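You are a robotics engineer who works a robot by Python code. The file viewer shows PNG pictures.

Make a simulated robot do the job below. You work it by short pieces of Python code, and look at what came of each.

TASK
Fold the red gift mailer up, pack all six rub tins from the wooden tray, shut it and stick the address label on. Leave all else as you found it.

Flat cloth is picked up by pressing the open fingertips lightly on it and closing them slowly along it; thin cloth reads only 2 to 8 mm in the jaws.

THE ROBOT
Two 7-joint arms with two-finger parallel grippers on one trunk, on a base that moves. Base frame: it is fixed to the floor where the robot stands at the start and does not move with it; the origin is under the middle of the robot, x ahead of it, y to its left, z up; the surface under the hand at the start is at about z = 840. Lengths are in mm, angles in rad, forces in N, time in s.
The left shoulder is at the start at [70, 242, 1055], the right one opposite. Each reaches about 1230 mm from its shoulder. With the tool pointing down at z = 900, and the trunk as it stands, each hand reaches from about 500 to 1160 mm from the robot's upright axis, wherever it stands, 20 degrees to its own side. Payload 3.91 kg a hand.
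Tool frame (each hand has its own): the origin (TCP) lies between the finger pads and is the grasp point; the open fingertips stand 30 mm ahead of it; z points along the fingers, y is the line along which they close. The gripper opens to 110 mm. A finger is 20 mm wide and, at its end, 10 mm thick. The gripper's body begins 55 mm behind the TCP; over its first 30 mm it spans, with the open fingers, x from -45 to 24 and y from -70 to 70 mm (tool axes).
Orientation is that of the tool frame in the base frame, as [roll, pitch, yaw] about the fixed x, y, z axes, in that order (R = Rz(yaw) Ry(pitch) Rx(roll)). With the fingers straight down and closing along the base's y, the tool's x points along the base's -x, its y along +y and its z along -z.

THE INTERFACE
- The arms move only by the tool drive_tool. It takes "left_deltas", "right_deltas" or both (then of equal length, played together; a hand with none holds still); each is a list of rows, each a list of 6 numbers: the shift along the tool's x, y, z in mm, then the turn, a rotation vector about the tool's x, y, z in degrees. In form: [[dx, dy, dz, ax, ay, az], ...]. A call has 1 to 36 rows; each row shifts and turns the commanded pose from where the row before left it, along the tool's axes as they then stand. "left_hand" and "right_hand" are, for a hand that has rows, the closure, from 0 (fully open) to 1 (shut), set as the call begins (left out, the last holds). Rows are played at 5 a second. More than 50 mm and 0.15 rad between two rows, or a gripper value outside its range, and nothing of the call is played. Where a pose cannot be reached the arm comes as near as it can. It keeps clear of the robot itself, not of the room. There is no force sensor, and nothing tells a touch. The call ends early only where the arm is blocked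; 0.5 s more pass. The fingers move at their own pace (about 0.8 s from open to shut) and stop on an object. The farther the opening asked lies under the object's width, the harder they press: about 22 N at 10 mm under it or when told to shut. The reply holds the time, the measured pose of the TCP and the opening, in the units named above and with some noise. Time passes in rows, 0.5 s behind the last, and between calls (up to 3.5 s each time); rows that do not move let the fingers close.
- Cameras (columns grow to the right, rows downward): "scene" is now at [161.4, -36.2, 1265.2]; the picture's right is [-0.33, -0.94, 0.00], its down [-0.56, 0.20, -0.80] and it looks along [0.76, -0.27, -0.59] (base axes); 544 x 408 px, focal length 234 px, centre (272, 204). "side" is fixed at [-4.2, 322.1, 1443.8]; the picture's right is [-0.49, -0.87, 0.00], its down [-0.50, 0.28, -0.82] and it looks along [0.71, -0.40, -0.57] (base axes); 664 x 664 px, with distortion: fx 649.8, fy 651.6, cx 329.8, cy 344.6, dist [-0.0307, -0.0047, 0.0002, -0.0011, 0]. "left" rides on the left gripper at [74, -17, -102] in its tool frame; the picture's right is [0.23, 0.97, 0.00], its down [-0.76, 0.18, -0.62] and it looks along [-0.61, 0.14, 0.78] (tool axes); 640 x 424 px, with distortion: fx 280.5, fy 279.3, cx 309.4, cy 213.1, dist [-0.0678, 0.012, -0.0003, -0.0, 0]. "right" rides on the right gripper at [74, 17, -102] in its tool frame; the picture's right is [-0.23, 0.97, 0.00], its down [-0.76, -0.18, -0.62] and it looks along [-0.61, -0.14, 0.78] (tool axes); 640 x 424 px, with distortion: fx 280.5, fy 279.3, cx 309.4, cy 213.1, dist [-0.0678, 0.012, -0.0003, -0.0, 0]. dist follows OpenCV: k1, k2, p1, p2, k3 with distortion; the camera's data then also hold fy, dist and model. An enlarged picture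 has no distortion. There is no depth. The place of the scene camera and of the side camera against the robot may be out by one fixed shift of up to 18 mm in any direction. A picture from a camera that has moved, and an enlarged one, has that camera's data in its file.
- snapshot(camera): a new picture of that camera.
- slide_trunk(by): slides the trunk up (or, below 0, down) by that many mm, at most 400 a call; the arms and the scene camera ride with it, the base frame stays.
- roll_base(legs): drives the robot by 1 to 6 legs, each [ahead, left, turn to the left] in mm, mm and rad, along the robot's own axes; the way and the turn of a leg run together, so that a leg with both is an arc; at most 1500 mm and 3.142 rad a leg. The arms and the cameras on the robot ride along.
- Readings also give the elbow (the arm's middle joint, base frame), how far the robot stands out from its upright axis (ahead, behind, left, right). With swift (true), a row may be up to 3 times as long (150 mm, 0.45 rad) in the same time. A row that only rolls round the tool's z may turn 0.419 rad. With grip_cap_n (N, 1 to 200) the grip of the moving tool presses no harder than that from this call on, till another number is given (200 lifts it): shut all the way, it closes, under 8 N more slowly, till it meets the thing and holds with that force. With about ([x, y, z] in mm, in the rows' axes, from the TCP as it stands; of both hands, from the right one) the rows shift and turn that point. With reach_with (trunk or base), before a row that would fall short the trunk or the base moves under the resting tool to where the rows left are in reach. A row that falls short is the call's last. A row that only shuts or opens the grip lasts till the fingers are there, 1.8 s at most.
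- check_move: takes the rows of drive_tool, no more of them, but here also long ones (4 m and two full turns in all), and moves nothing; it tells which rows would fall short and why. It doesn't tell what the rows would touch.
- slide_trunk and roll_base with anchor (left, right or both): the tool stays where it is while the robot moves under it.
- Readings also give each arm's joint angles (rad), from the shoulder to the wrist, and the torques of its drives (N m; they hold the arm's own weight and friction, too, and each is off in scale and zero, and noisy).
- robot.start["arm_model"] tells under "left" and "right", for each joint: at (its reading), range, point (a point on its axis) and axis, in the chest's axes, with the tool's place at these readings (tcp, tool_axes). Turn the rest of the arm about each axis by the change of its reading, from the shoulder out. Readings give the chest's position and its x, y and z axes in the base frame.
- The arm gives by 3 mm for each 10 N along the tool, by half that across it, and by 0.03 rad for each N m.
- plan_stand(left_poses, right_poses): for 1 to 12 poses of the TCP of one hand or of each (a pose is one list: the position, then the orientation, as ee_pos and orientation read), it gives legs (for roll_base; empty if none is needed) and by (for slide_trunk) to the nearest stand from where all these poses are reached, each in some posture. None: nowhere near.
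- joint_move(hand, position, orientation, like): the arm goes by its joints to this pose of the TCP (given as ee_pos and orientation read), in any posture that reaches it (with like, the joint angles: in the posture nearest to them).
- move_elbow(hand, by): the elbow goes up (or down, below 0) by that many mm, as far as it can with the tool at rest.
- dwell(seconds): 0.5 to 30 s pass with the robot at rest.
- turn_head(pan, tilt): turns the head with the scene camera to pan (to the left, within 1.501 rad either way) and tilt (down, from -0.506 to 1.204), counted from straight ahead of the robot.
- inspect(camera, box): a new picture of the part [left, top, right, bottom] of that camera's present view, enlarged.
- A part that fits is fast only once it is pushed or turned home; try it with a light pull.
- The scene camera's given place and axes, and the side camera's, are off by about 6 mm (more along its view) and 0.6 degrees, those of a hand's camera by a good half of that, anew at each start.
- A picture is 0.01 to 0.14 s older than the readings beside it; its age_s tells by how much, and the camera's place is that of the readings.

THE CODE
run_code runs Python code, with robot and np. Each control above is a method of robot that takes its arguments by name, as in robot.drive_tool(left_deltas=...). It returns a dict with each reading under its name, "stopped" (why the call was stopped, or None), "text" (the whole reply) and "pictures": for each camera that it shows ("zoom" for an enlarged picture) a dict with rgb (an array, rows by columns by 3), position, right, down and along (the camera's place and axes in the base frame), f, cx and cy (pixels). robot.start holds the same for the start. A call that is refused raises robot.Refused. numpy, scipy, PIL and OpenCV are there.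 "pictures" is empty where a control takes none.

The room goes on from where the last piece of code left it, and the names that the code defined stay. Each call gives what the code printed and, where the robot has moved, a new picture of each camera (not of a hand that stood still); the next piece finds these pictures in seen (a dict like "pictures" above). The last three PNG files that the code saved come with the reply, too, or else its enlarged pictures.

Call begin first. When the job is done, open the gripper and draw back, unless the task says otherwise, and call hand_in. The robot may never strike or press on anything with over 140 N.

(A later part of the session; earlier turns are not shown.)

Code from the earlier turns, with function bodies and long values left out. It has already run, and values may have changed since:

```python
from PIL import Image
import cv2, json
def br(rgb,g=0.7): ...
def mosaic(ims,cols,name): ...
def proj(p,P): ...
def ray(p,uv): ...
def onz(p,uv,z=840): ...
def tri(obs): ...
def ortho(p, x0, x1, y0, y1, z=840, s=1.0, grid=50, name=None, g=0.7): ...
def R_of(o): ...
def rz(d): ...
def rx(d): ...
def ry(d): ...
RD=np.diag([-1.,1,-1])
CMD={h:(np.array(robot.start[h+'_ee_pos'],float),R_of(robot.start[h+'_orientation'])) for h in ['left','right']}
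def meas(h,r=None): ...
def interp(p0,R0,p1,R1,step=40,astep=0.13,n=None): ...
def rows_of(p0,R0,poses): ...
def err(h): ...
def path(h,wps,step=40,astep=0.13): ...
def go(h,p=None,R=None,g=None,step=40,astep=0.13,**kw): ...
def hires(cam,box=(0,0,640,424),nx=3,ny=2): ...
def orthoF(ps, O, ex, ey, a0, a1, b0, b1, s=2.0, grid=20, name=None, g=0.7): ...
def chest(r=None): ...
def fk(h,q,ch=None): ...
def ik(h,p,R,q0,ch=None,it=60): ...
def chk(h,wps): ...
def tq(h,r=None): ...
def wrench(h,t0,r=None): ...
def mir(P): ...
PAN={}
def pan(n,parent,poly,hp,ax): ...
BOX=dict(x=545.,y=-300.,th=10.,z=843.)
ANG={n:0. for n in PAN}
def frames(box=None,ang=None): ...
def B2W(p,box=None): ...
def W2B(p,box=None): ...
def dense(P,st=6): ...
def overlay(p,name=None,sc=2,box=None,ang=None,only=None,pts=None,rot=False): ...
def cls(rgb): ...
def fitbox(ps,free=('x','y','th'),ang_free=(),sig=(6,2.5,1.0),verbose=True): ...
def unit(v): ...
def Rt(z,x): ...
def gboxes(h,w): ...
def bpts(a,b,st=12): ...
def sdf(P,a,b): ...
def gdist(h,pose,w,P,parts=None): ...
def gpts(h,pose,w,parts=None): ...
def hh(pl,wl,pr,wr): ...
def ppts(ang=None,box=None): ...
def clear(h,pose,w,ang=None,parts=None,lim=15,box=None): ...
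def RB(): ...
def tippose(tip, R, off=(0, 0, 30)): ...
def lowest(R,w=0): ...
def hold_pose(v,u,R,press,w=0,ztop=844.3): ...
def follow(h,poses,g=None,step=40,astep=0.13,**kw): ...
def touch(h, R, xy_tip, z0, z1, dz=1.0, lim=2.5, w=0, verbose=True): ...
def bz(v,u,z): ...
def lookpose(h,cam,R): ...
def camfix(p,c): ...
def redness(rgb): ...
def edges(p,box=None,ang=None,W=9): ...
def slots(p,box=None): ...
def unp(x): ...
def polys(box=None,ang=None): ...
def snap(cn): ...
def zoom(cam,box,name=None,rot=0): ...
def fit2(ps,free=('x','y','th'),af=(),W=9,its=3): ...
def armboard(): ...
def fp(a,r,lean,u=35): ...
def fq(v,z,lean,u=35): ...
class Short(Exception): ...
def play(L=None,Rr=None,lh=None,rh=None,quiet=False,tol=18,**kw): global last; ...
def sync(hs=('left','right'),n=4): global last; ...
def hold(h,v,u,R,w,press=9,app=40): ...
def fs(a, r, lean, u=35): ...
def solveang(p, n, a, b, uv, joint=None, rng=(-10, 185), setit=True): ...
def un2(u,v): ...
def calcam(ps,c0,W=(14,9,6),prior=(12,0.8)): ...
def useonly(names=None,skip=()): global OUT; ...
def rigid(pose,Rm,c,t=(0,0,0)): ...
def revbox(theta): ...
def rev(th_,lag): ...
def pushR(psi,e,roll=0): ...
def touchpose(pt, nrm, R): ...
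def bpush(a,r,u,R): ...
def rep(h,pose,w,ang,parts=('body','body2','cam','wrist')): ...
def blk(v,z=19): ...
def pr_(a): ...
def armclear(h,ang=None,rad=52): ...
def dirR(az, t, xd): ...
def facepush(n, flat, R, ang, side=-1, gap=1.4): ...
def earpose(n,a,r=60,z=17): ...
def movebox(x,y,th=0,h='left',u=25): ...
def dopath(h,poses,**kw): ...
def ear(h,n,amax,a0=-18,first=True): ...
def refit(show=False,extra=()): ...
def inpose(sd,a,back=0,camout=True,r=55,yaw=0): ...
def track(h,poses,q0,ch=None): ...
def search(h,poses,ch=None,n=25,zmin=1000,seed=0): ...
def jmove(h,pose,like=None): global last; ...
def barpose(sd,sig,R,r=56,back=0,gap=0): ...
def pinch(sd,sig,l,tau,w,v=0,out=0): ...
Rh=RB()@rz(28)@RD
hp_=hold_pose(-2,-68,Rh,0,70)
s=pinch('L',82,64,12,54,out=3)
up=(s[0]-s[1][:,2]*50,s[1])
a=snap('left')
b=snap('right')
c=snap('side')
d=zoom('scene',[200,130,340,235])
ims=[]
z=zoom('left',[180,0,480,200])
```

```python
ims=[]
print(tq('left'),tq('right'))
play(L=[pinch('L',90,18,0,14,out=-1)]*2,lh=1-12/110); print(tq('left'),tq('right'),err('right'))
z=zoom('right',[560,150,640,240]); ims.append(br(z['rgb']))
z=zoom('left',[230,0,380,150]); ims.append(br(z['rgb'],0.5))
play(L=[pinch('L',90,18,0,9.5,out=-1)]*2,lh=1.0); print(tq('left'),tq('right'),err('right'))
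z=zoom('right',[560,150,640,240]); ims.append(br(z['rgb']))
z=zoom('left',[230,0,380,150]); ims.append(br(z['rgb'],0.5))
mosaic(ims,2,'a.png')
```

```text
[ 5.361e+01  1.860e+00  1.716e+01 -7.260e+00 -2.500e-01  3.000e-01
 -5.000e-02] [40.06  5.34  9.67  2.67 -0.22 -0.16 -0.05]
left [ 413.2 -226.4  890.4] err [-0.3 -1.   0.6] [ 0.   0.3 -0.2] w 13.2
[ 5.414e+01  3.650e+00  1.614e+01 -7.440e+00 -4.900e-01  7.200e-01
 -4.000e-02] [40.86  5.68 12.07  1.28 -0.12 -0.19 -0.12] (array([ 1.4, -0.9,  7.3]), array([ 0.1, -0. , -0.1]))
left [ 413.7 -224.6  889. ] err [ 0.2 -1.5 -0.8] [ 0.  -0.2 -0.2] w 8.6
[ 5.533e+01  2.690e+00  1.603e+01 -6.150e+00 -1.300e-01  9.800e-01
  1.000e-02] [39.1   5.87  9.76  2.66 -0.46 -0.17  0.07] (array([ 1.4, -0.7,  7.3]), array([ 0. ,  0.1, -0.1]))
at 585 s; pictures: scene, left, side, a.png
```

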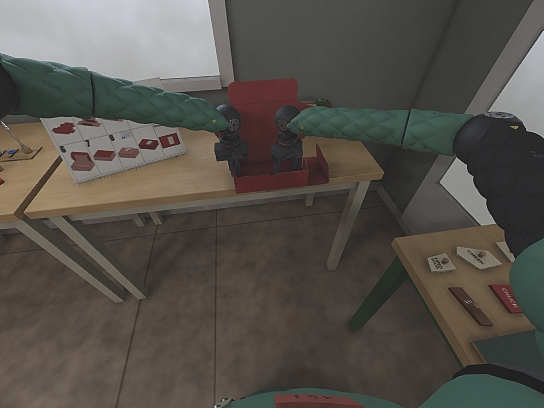

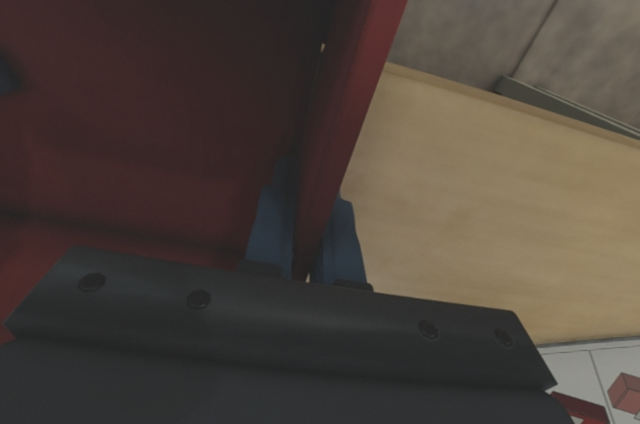

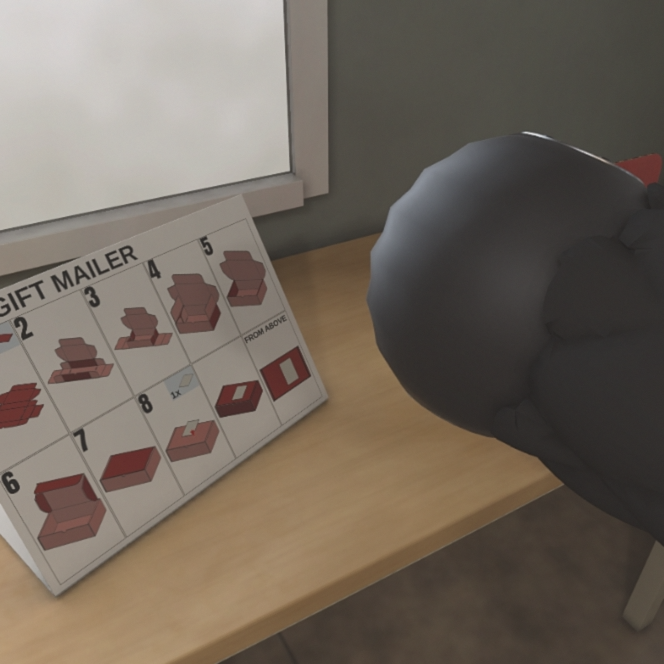

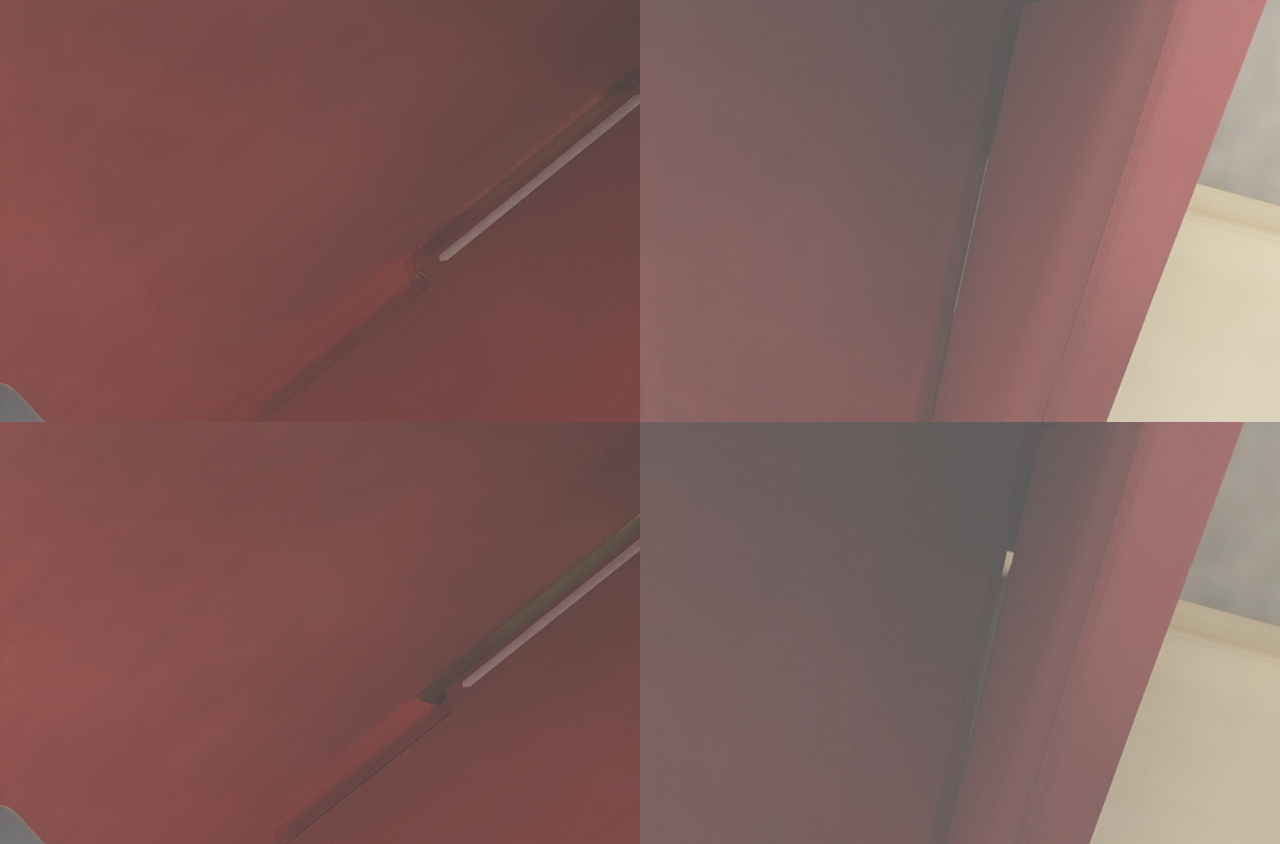

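```python
ims=[]
t0=tq('left')
z0=zoom('right',[590,165,640,225]); ims.append(br(z0['rgb']))
follow('left',[pinch('L',90,12,0,9.5,out=-2)],step=2); print(wrench('left',t0))
z1=zoom('right',[590,165,640,225]); ims.append(br(z1['rgb']))
follow('left',[pinch('L',90,7,0,9.5,out=-2)],step=2); print(wrench('left',t0))
z2=zoom('right',[590,165,640,225]); ims.append(br(z2['rgb']))
z=zoom('left',[230,0,380,150]); ims.append(br(z['rgb'],0.5))
mosaic(ims,2,'a.png')
```

```text
left [ 413.7 -224.5  888.7] err [ 0.2 -0.4  5. ] [ 0.1 -0.1 -0.2] w 8.5
[-5.1  3.4 13.4]
left [ 413.  -225.4  888.4] err [-0.5 -1.3  9.6] [ 0.1 -0.2 -0.2] w 8.8
[-8.7  4.2 22.6]
at 587 s; pictures: scene, side, a.png
```

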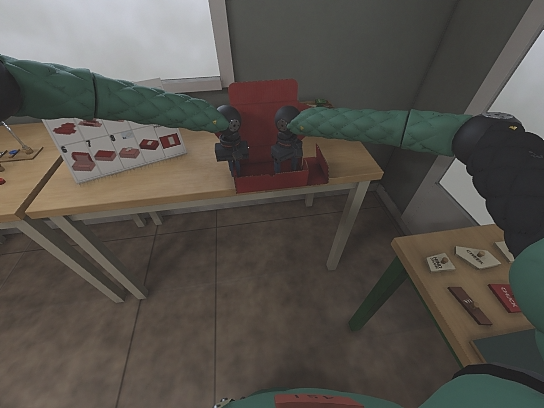

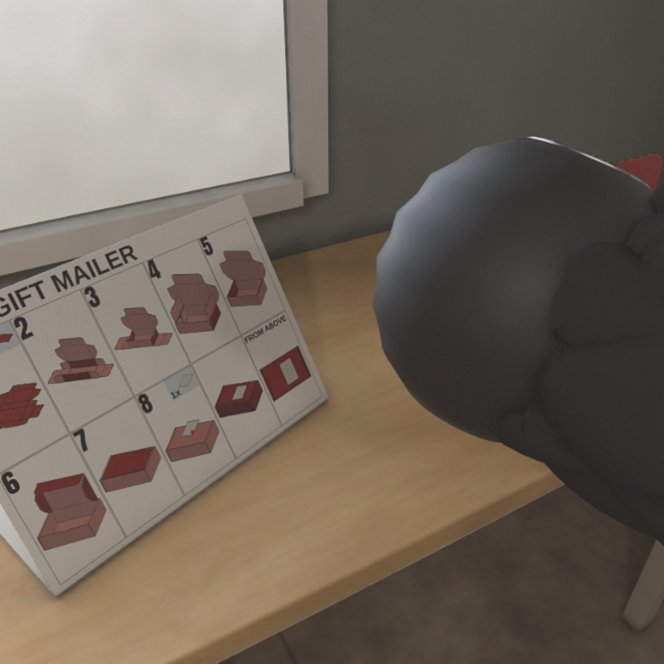

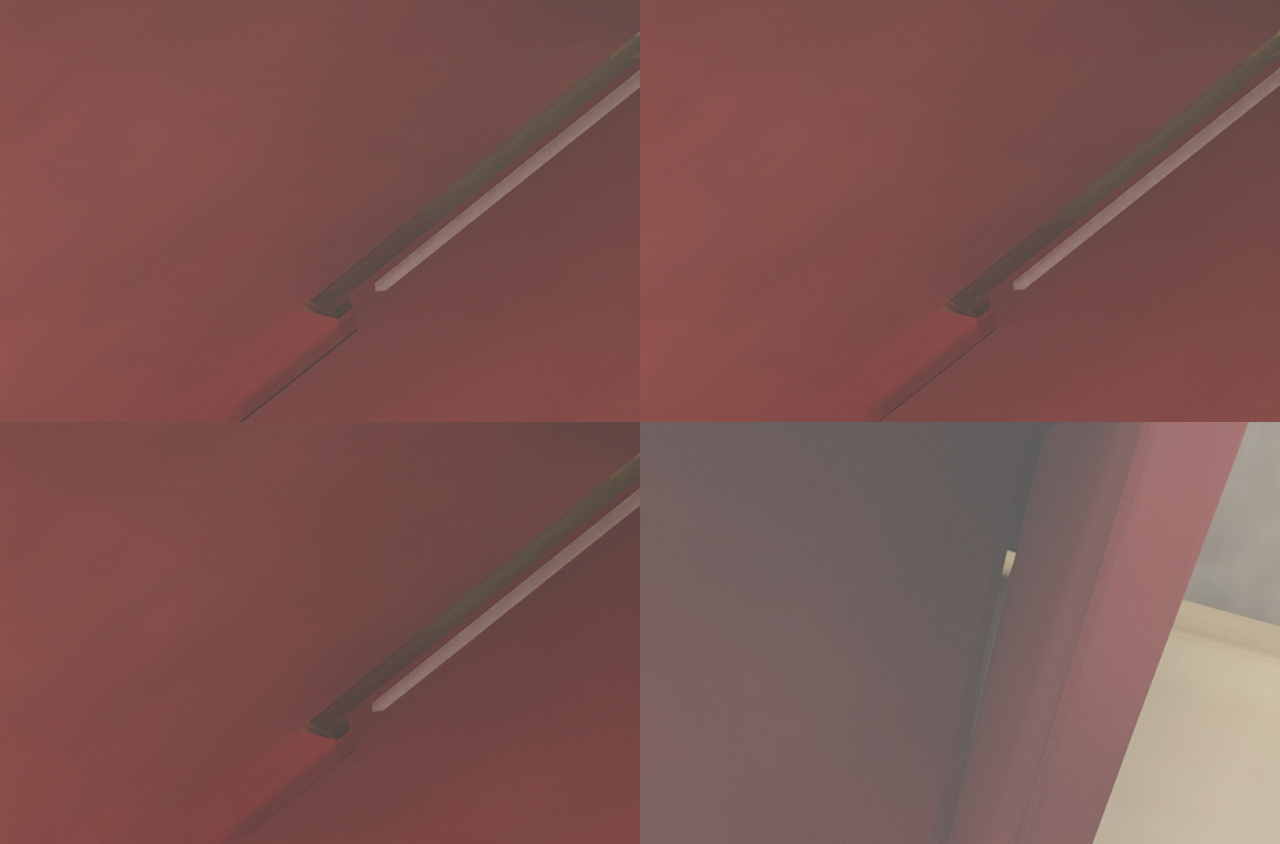

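```python
follow('left',[pinch('L',90,16,0,9.5,out=-2)],step=3); print(wrench('left',t0))
z2=zoom('right',[600,180,640,220]); 
im=br(z2['rgb']).astype(float); im=np.clip((im-im.mean((0,1)))*3+128,0,255).astype(np.uint8)
Image.fromarray(cv2.resize(im,None,fx=2,fy=2,interpolation=cv2.INTER_CUBIC)).save('a.png')
print(im.shape)
z3=zoom('left',[285,20,345,130])
im=br(z3['rgb'],0.5).astype(float); im=np.clip((im-np.median(im,(0,1)))*3+128,0,255).astype(np.uint8)
Image.fromarray(cv2.resize(im,None,fx=2,fy=2,interpolation=cv2.INTER_CUBIC)).save('b.png')
```

```text
left [ 413.1 -225.4  888.3] err [-0.4 -1.3  0.5] [ 0.1 -0.2 -0.2] w 8.7
[-6.3  5.4  4.9]
(422, 640, 3)
at 588 s; pictures: scene, side, a.png, b.png
```

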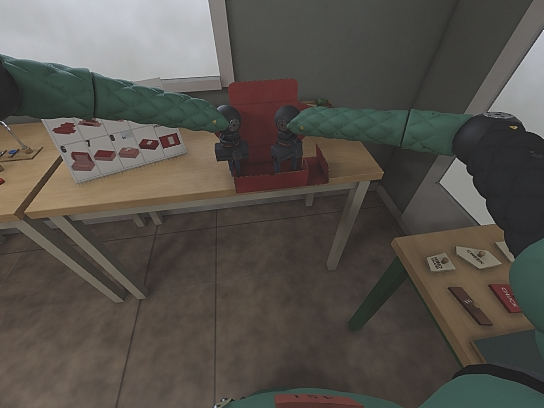

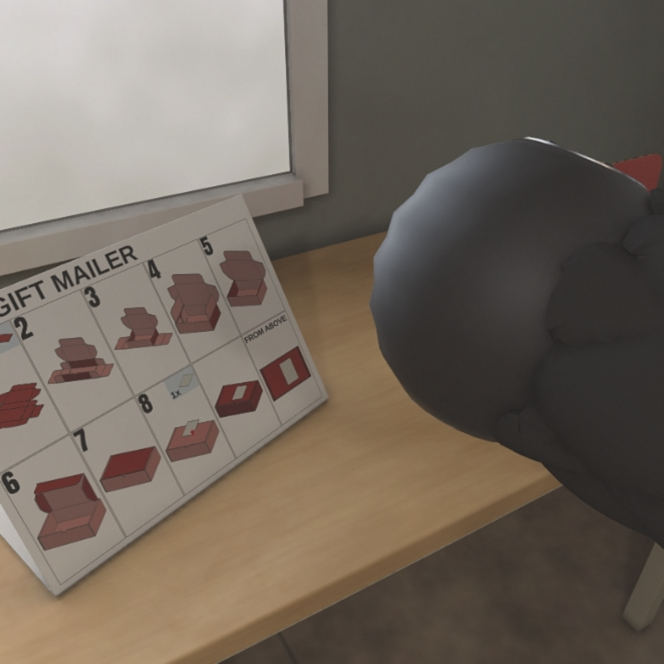

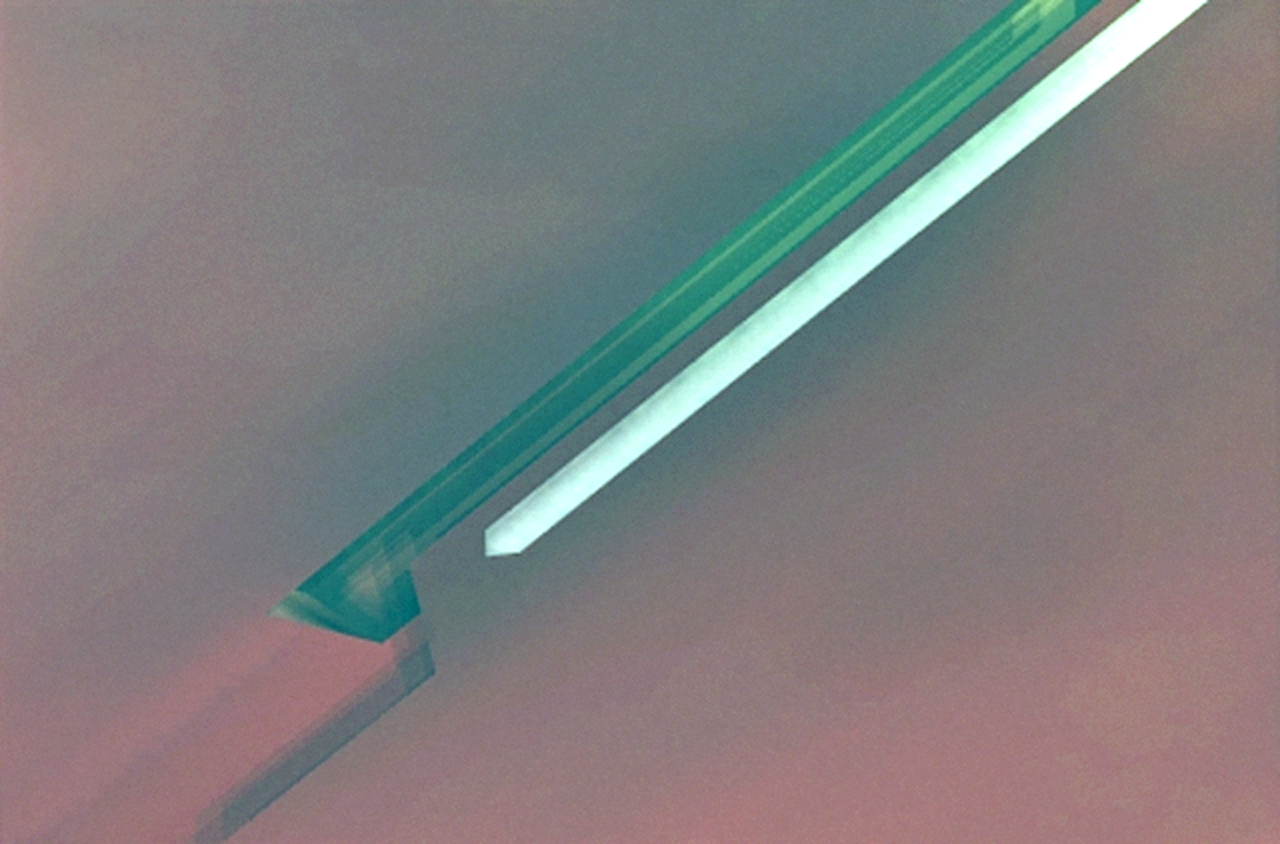

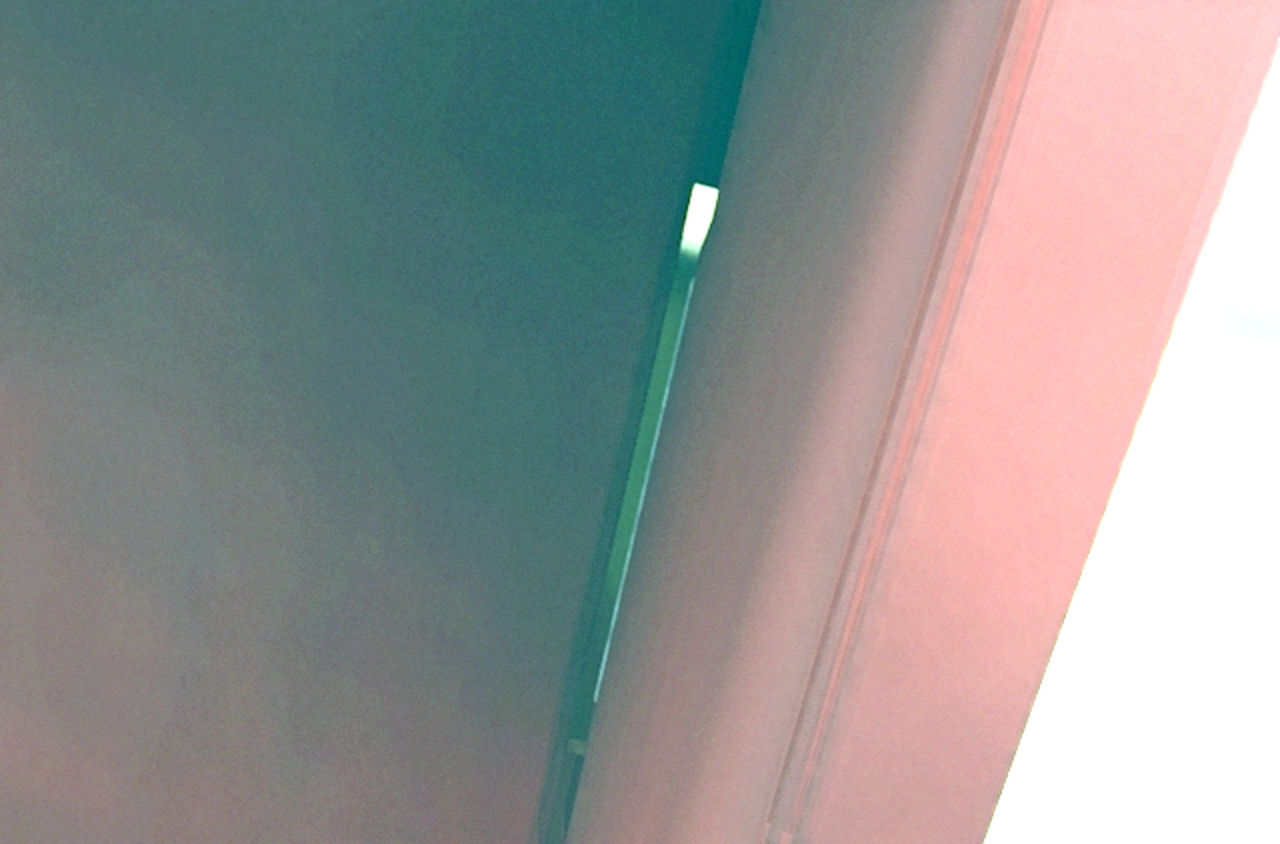

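```python
def onu(p,uv,u):
    o,d=ray(p,uv); y=BOX['y']+u; return W2B(o+d*(y-o[1])/d[1])
print(z2['position'],z3['position'])
for n,uv in dict(slot_in=(272,612),slot_out=(382,642),slot_out2=(420,612),slot_in2=(1010,0)).items():
    print(n,np.round(W2B(onz(z2,np.array(uv)/2,843.1)),2))
for u in (119.5,121,123.5):
    print(u,{n:np.round(onu(z2,np.array(uv)/2,u),1).tolist() for n,uv in dict(tabc=(410,565),flapc=(435,672),bead=(487,553),bead_lo=(487,530),bead_hi=(520,552),tab2=(1100,0)).items()})
for n,uv in dict(slot_front_in=(694,184),slot_back_in=(568,745)).items():
    print(n,np.round(W2B(onz(z3,np.array(uv)/2,843.1)),2))
print(tri([(z2,np.array((487,553))/2),(z3,np.array((596,702))/2)]),W2B(tri([(z2,np.array((487,553))/2),(z3,np.array((596,702))/2)])[0]))
print(W2B(tri([(z2,np.array((272,612))/2),(z3,np.array((568,750))/2)])[0]))
```

```text
[ 338.39699453 -441.84812758  977.31750736] [ 337.94883277 -238.65093661  986.59564411]
slot_in [-26.06 117.76   1.35]
slot_out [-26.04 122.16   1.35]
slot_out2 [-27.26 122.18   1.35]
slot_in2 [-48.73 117.59   1.35]
119.5 {'tabc': [-28.7, 119.5, 1.8], 'flapc': [-26.8, 119.5, 4.7], 'bead': [-30.1, 119.5, 2.9], 'bead_lo': [-30.6, 119.5, 2.4], 'bead_hi': [-30.6, 119.5, 3.5], 'tab2': [-49.5, 119.5, 1.7]}
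121 {'tabc': [-28.4, 121.0, 0.8], 'flapc': [-26.4, 121.0, 3.7], 'bead': [-29.8, 121.0, 2.0], 'bead_lo': [-30.3, 121.0, 1.5], 'bead_hi': [-30.3, 121.0, 2.6], 'tab2': [-49.3, 121.0, 0.8]}
123.5 {'tabc': [-27.9, 123.5, -0.8], 'flapc': [-25.9, 123.5, 2.2], 'bead': [-29.3, 123.5, 0.4], 'bead_lo': [-29.8, 123.5, -0.1], 'bead_hi': [-29.8, 123.5, 1.0], 'tab2': [-49.0, 123.5, -0.8]}
slot_front_in [-60.63 120.19   1.35]
slot_back_in [-25.9  120.27   1.35]
(array([ 383.95028728, -228.12770337,  843.47830101]), [np.float64(0.14629937477810054), np.float64(0.1462993747781683)]) [-29.54971272 121.47229663   1.72830101]
[-25.2215619  120.44866499  -0.29615267]
at 588 s; pictures: none, as the robot has not moved
```

```python
def enh(z,k=2.5):
    im=br(z['rgb']).astype(float); return np.clip((im-np.median(im,(0,1)))*k+128,0,255).astype(np.uint8)
ims=[enh(z2)]
play(L=[pinch('L',90,17,0,9.5,out=-2)]*5,lh=1.0,grip_cap_n=9); print(wrench('left',t0))
ims.append(enh(zoom('right',[600,180,640,220])))
follow('left',[pinch('L',90,10,0,9.5,out=-2)],step=2); print(wrench('left',t0))
ims.append(enh(zoom('right',[600,180,640,220])))
follow('left',[pinch('L',90,4,0,9.5,out=-2)],step=2); print(wrench('left',t0))
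ims.append(enh(zoom('right',[600,180,640,220])))
mosaic(ims,2,'a.png')
```

```text
left [ 413.2 -225.3  888.3] err [-0.3 -1.2 -0.5] [ 0.3 -0.  -0.1] w 9.0
[-1.3  1.9 -1. ]
left [ 413.4 -224.5  887. ] err [-0.1 -0.4  5.2] [ 0.3 -0.1 -0.1] w 9.0
[-3.7  3.8 10.6]
left [ 413.5 -225.3  880.3] err [ 0.  -1.2  4.5] [ 0.1 -0.3 -0.2] w 9.1
[-1.7  3.5 11.1]
at 591 s; pictures: scene, left, side, a.png
```

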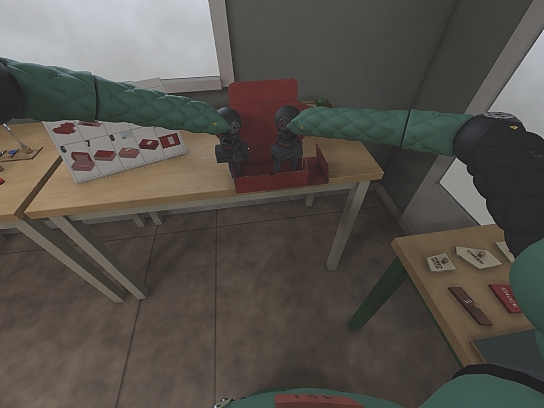

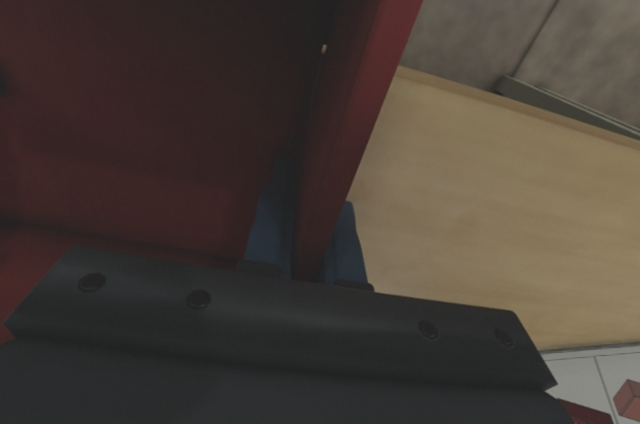

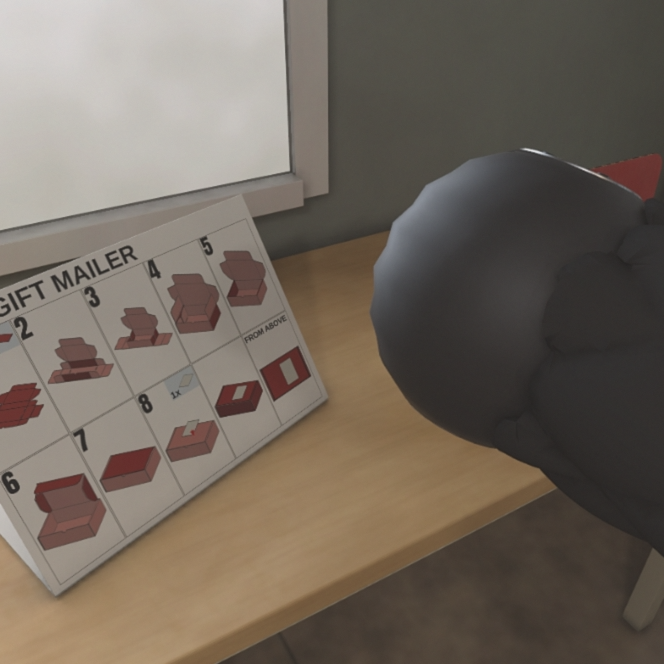

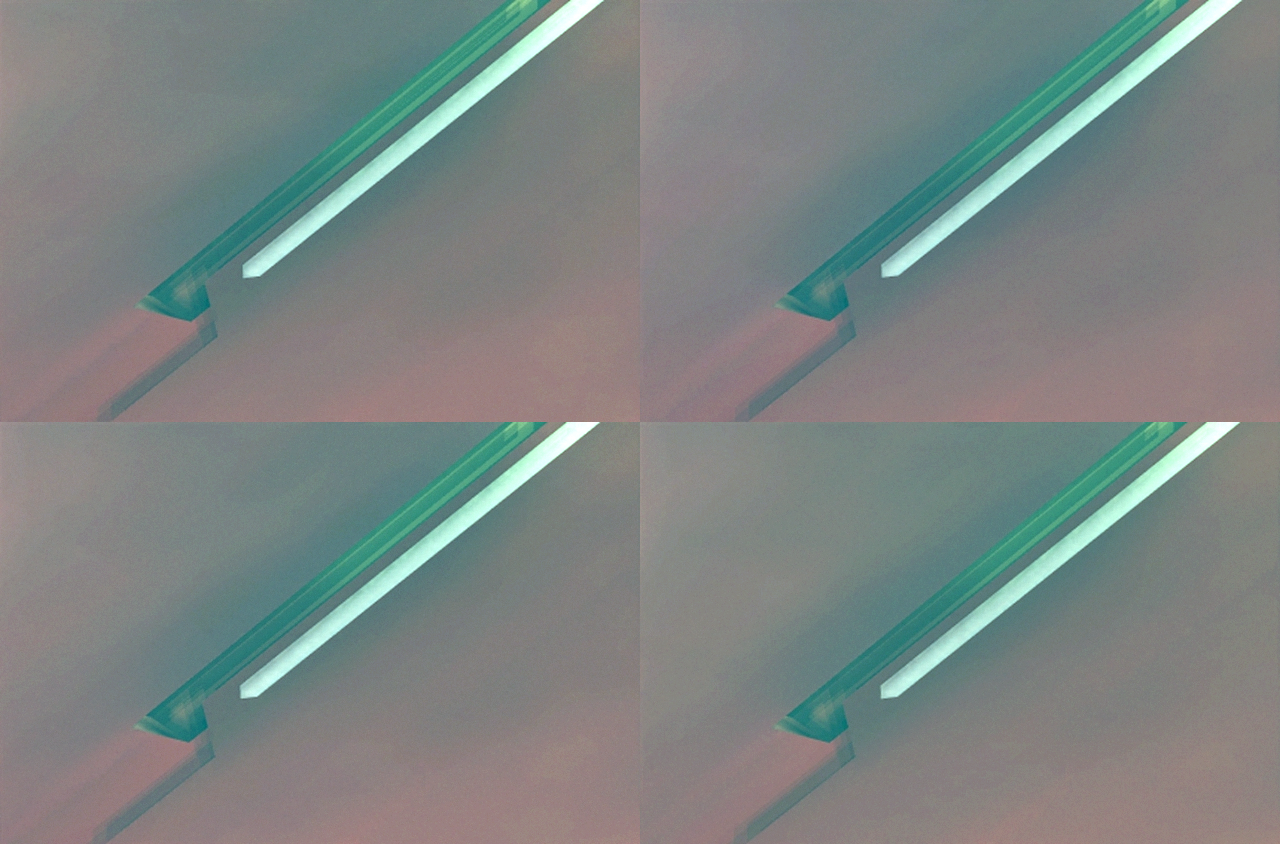

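```python
follow('left',[pinch('L',90,8.5,0,9.5,out=-2)],step=2); print(wrench('left',t0))
ims=[]
for w_ in (13,17):
    play(L=[pinch('L',90,8.5,0,w_+0.5,out=-2.5)]*3,lh=1-w_/110); print(wrench('left',t0))
    ims.append(enh(zoom('right',[600,180,640,220])))
    ims.append(br(zoom('left',[230,0,380,150])['rgb'],0.5))
mosaic(ims,2,'a.png')
```

```text
left [ 413.5 -225.3  880.1] err [ 0.  -1.2 -0.1] [ 0.1 -0.2 -0.2] w 8.8
[0.9 1.2 1.8]
left [ 413.9 -226.6  878.4] err [ 0.4  0.  -1.9] [ 0.3  0.1 -0.3] w 12.0
[-1.8  5.4 -0.5]
left [ 411.5 -228.5  880.8] err [-2.   0.1  0.5] [ 0.3  0.1 -0.3] w 17.7
[-1.   3.8  0.2]
at 594 s; pictures: scene, left, side, a.png
```

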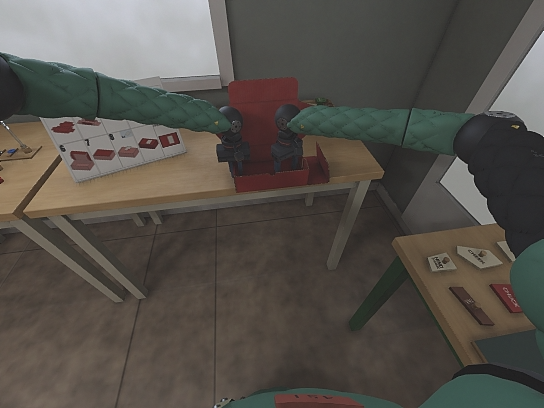

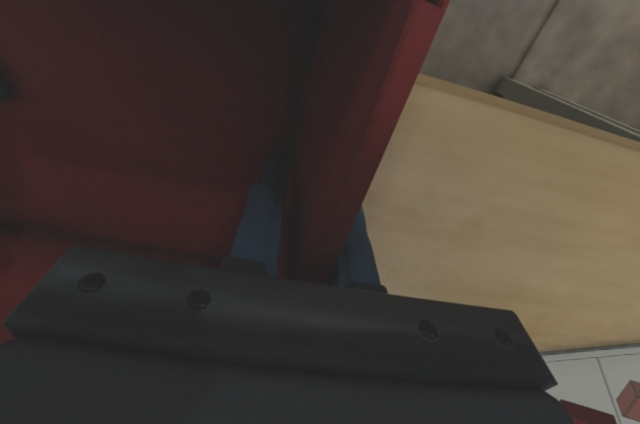

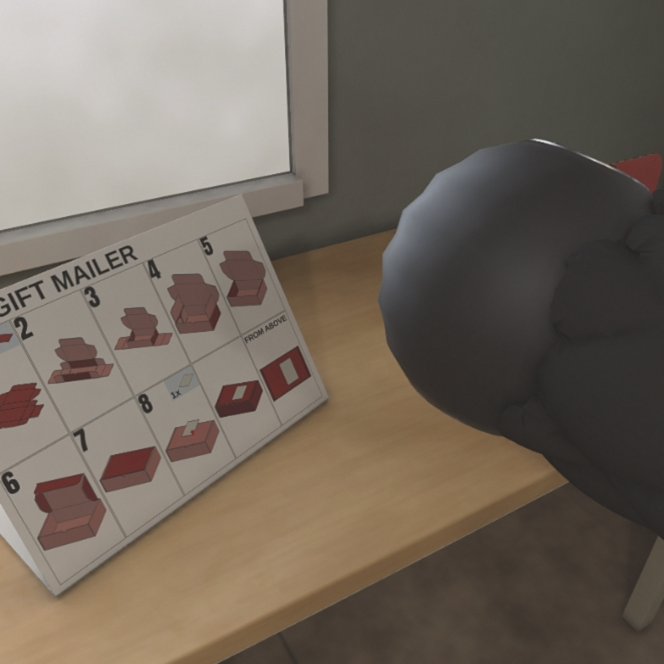

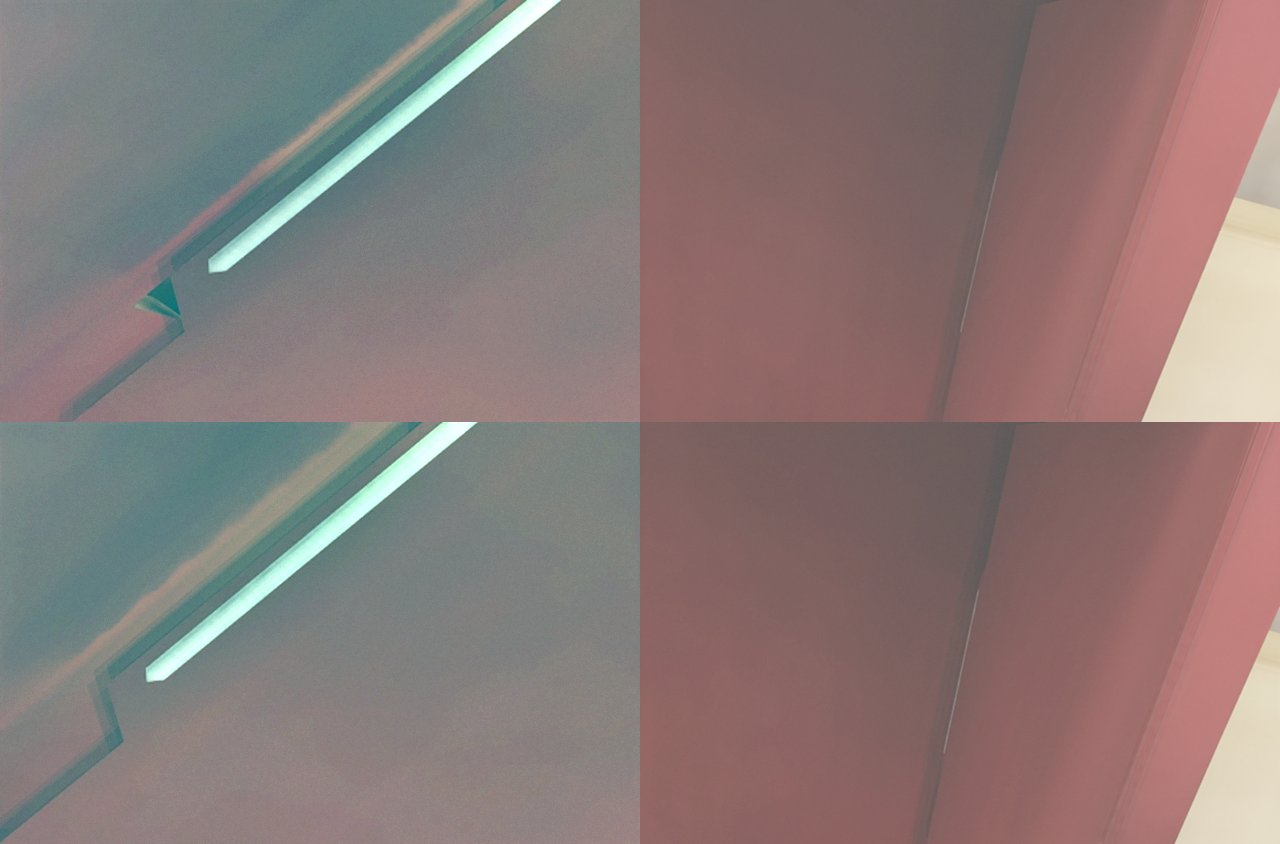

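```python
play(L=[pinch('L',90,10,0,9.5,out=-3)]*6,lh=1.0,grip_cap_n=22)
go('right',CMD['right'][0]+[0,0,110],None,g=0.3,step=20)
Rv=ry(-45)@RD
print(Rv[:,2],Rv[:,0])
pv=tippose(np.array([285.,-265,935]),Rv)
mid=(np.array([300.,-417,1000]),RD)
print(hh(CMD['left'],9,pv,110))
chk('right',path('right',[mid,pv],40,0.13))
```

```text
left [ 413.4 -226.3  881. ] err [-0.1 -1.2 -0.8] [ 0.2  0.2 -0.3] w 8.7
right [ 412.1 -417.5  976.1] err [ 0.6  0.1 -0.2] [ 0.1 -0.  -0.1] w 76.4
[ 0.70710678  0.         -0.70710678] [-0.70710678  0.         -0.70710678]
(27.4, 'cam')
right every row is in reach
at 597 s; pictures: scene, right, left, side
```

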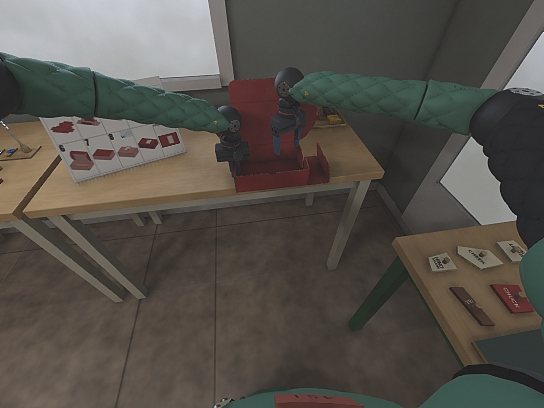

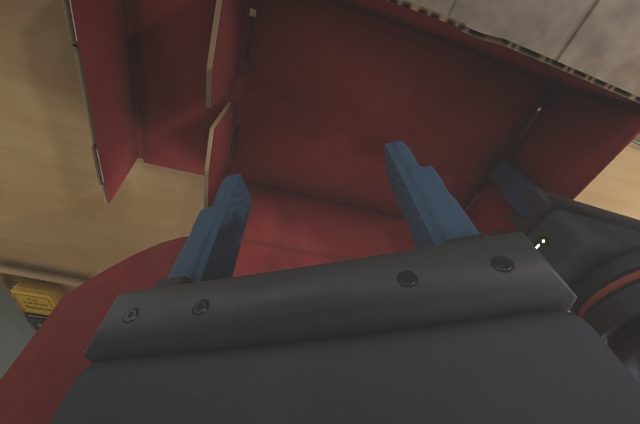

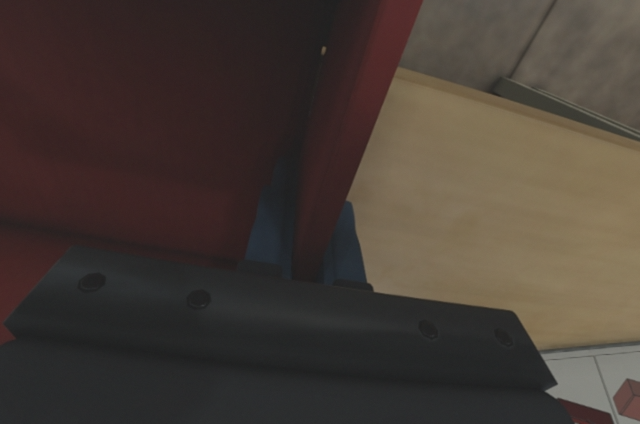

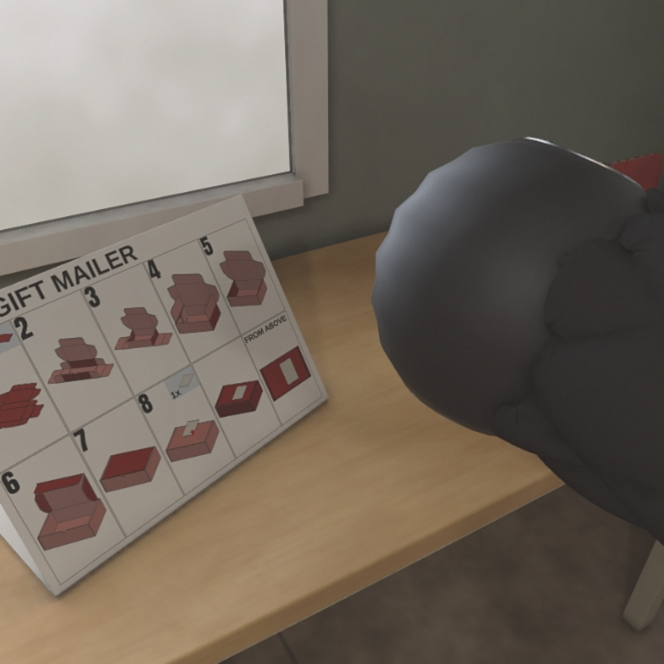

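```python
ims=[br(zoom('right',[70,130,130,210])['rgb']),br(zoom('right',[490,85,570,150])['rgb'],0.5)]
pv=tippose(np.array([270.,-265,930]),Rv)
print(hh(CMD['left'],9,pv,110))
follow('right',[(np.array([280.,-417,1000]),RD),(pv[0]+[-20,-100,20],Rv),pv],g=0.0)
p=snap('right'); uv=proj(p,B2W([-82,125,78])); print(uv)
zz=zoom('right',[uv[0]-50,uv[1]-33,uv[0]+50,uv[1]+33]); ims.append(br(zz['rgb'])[::-1,::-1]); ims.append(br(p['rgb'])[::-1,::-1])
mosaic(ims,2,'a.png')
```

```text
(41.2, 'cam')
right [ 249.9 -265.1  951.4] err [ 1.1 -0.1  0.2] [0.1 0.1 0. ] w 110.0
[376.60352213 168.24601436]
at 600 s; pictures: scene, right, side, a.png
```

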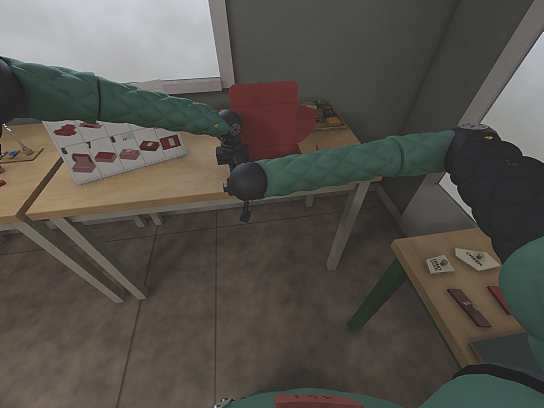

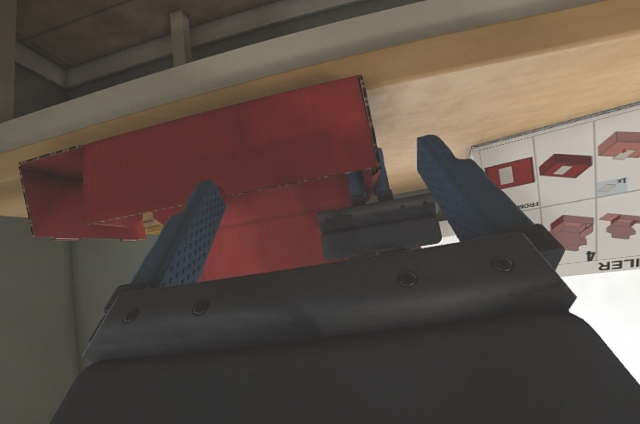

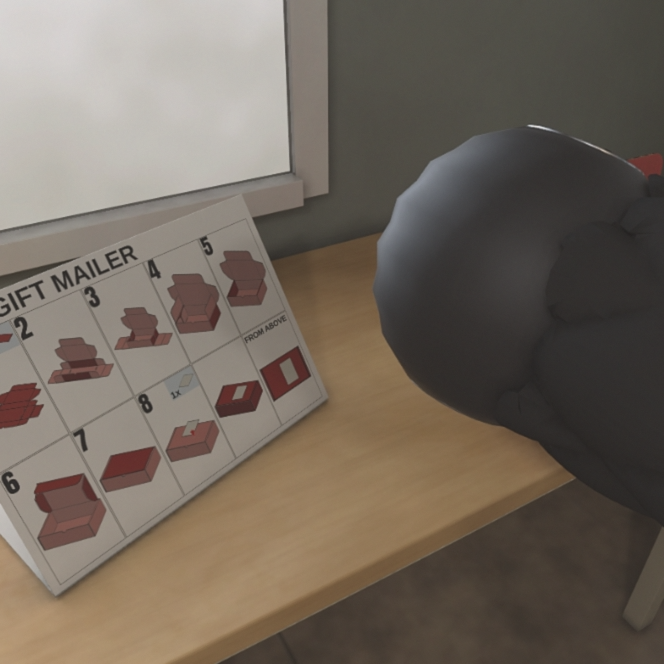

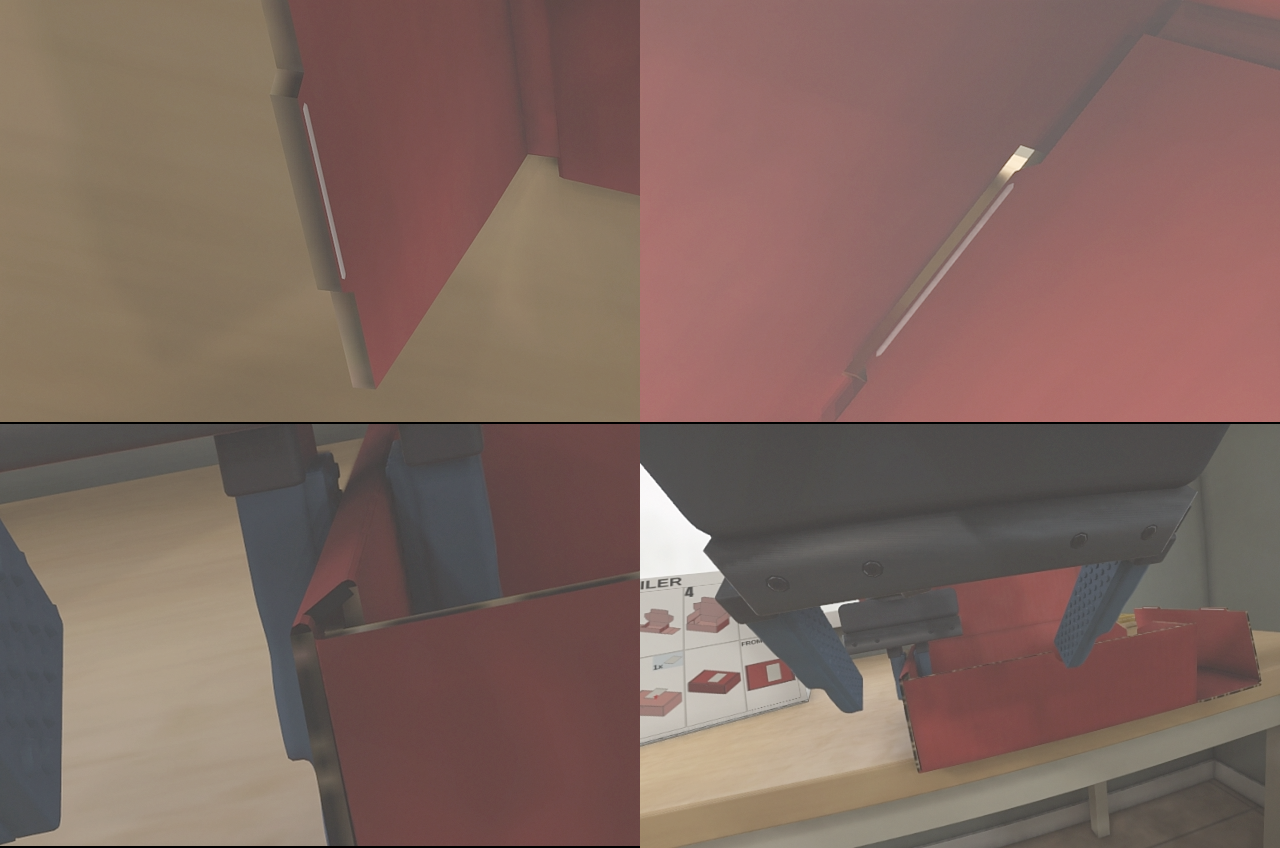

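```python
uv=proj(p,meas('left')[0]+[0,0,45])
zz=zoom('right',[uv[0]-90,uv[1]-60,uv[0]+90,uv[1]+60]); Image.fromarray(cv2.resize(br(zz['rgb'],0.5)[::-1,::-1],None,fx=2,fy=2)).save('a.png')
uv=proj(p,B2W([-82,125,78]))
zz=zoom('right',[uv[0]-20,uv[1]-14,uv[0]+20,uv[1]+14]); Image.fromarray(cv2.resize(br(zz['rgb'],0.5)[::-1,::-1],None,fx=2,fy=2)).save('b.png')
```

```text
at 600 s; pictures: a.png, b.png
```

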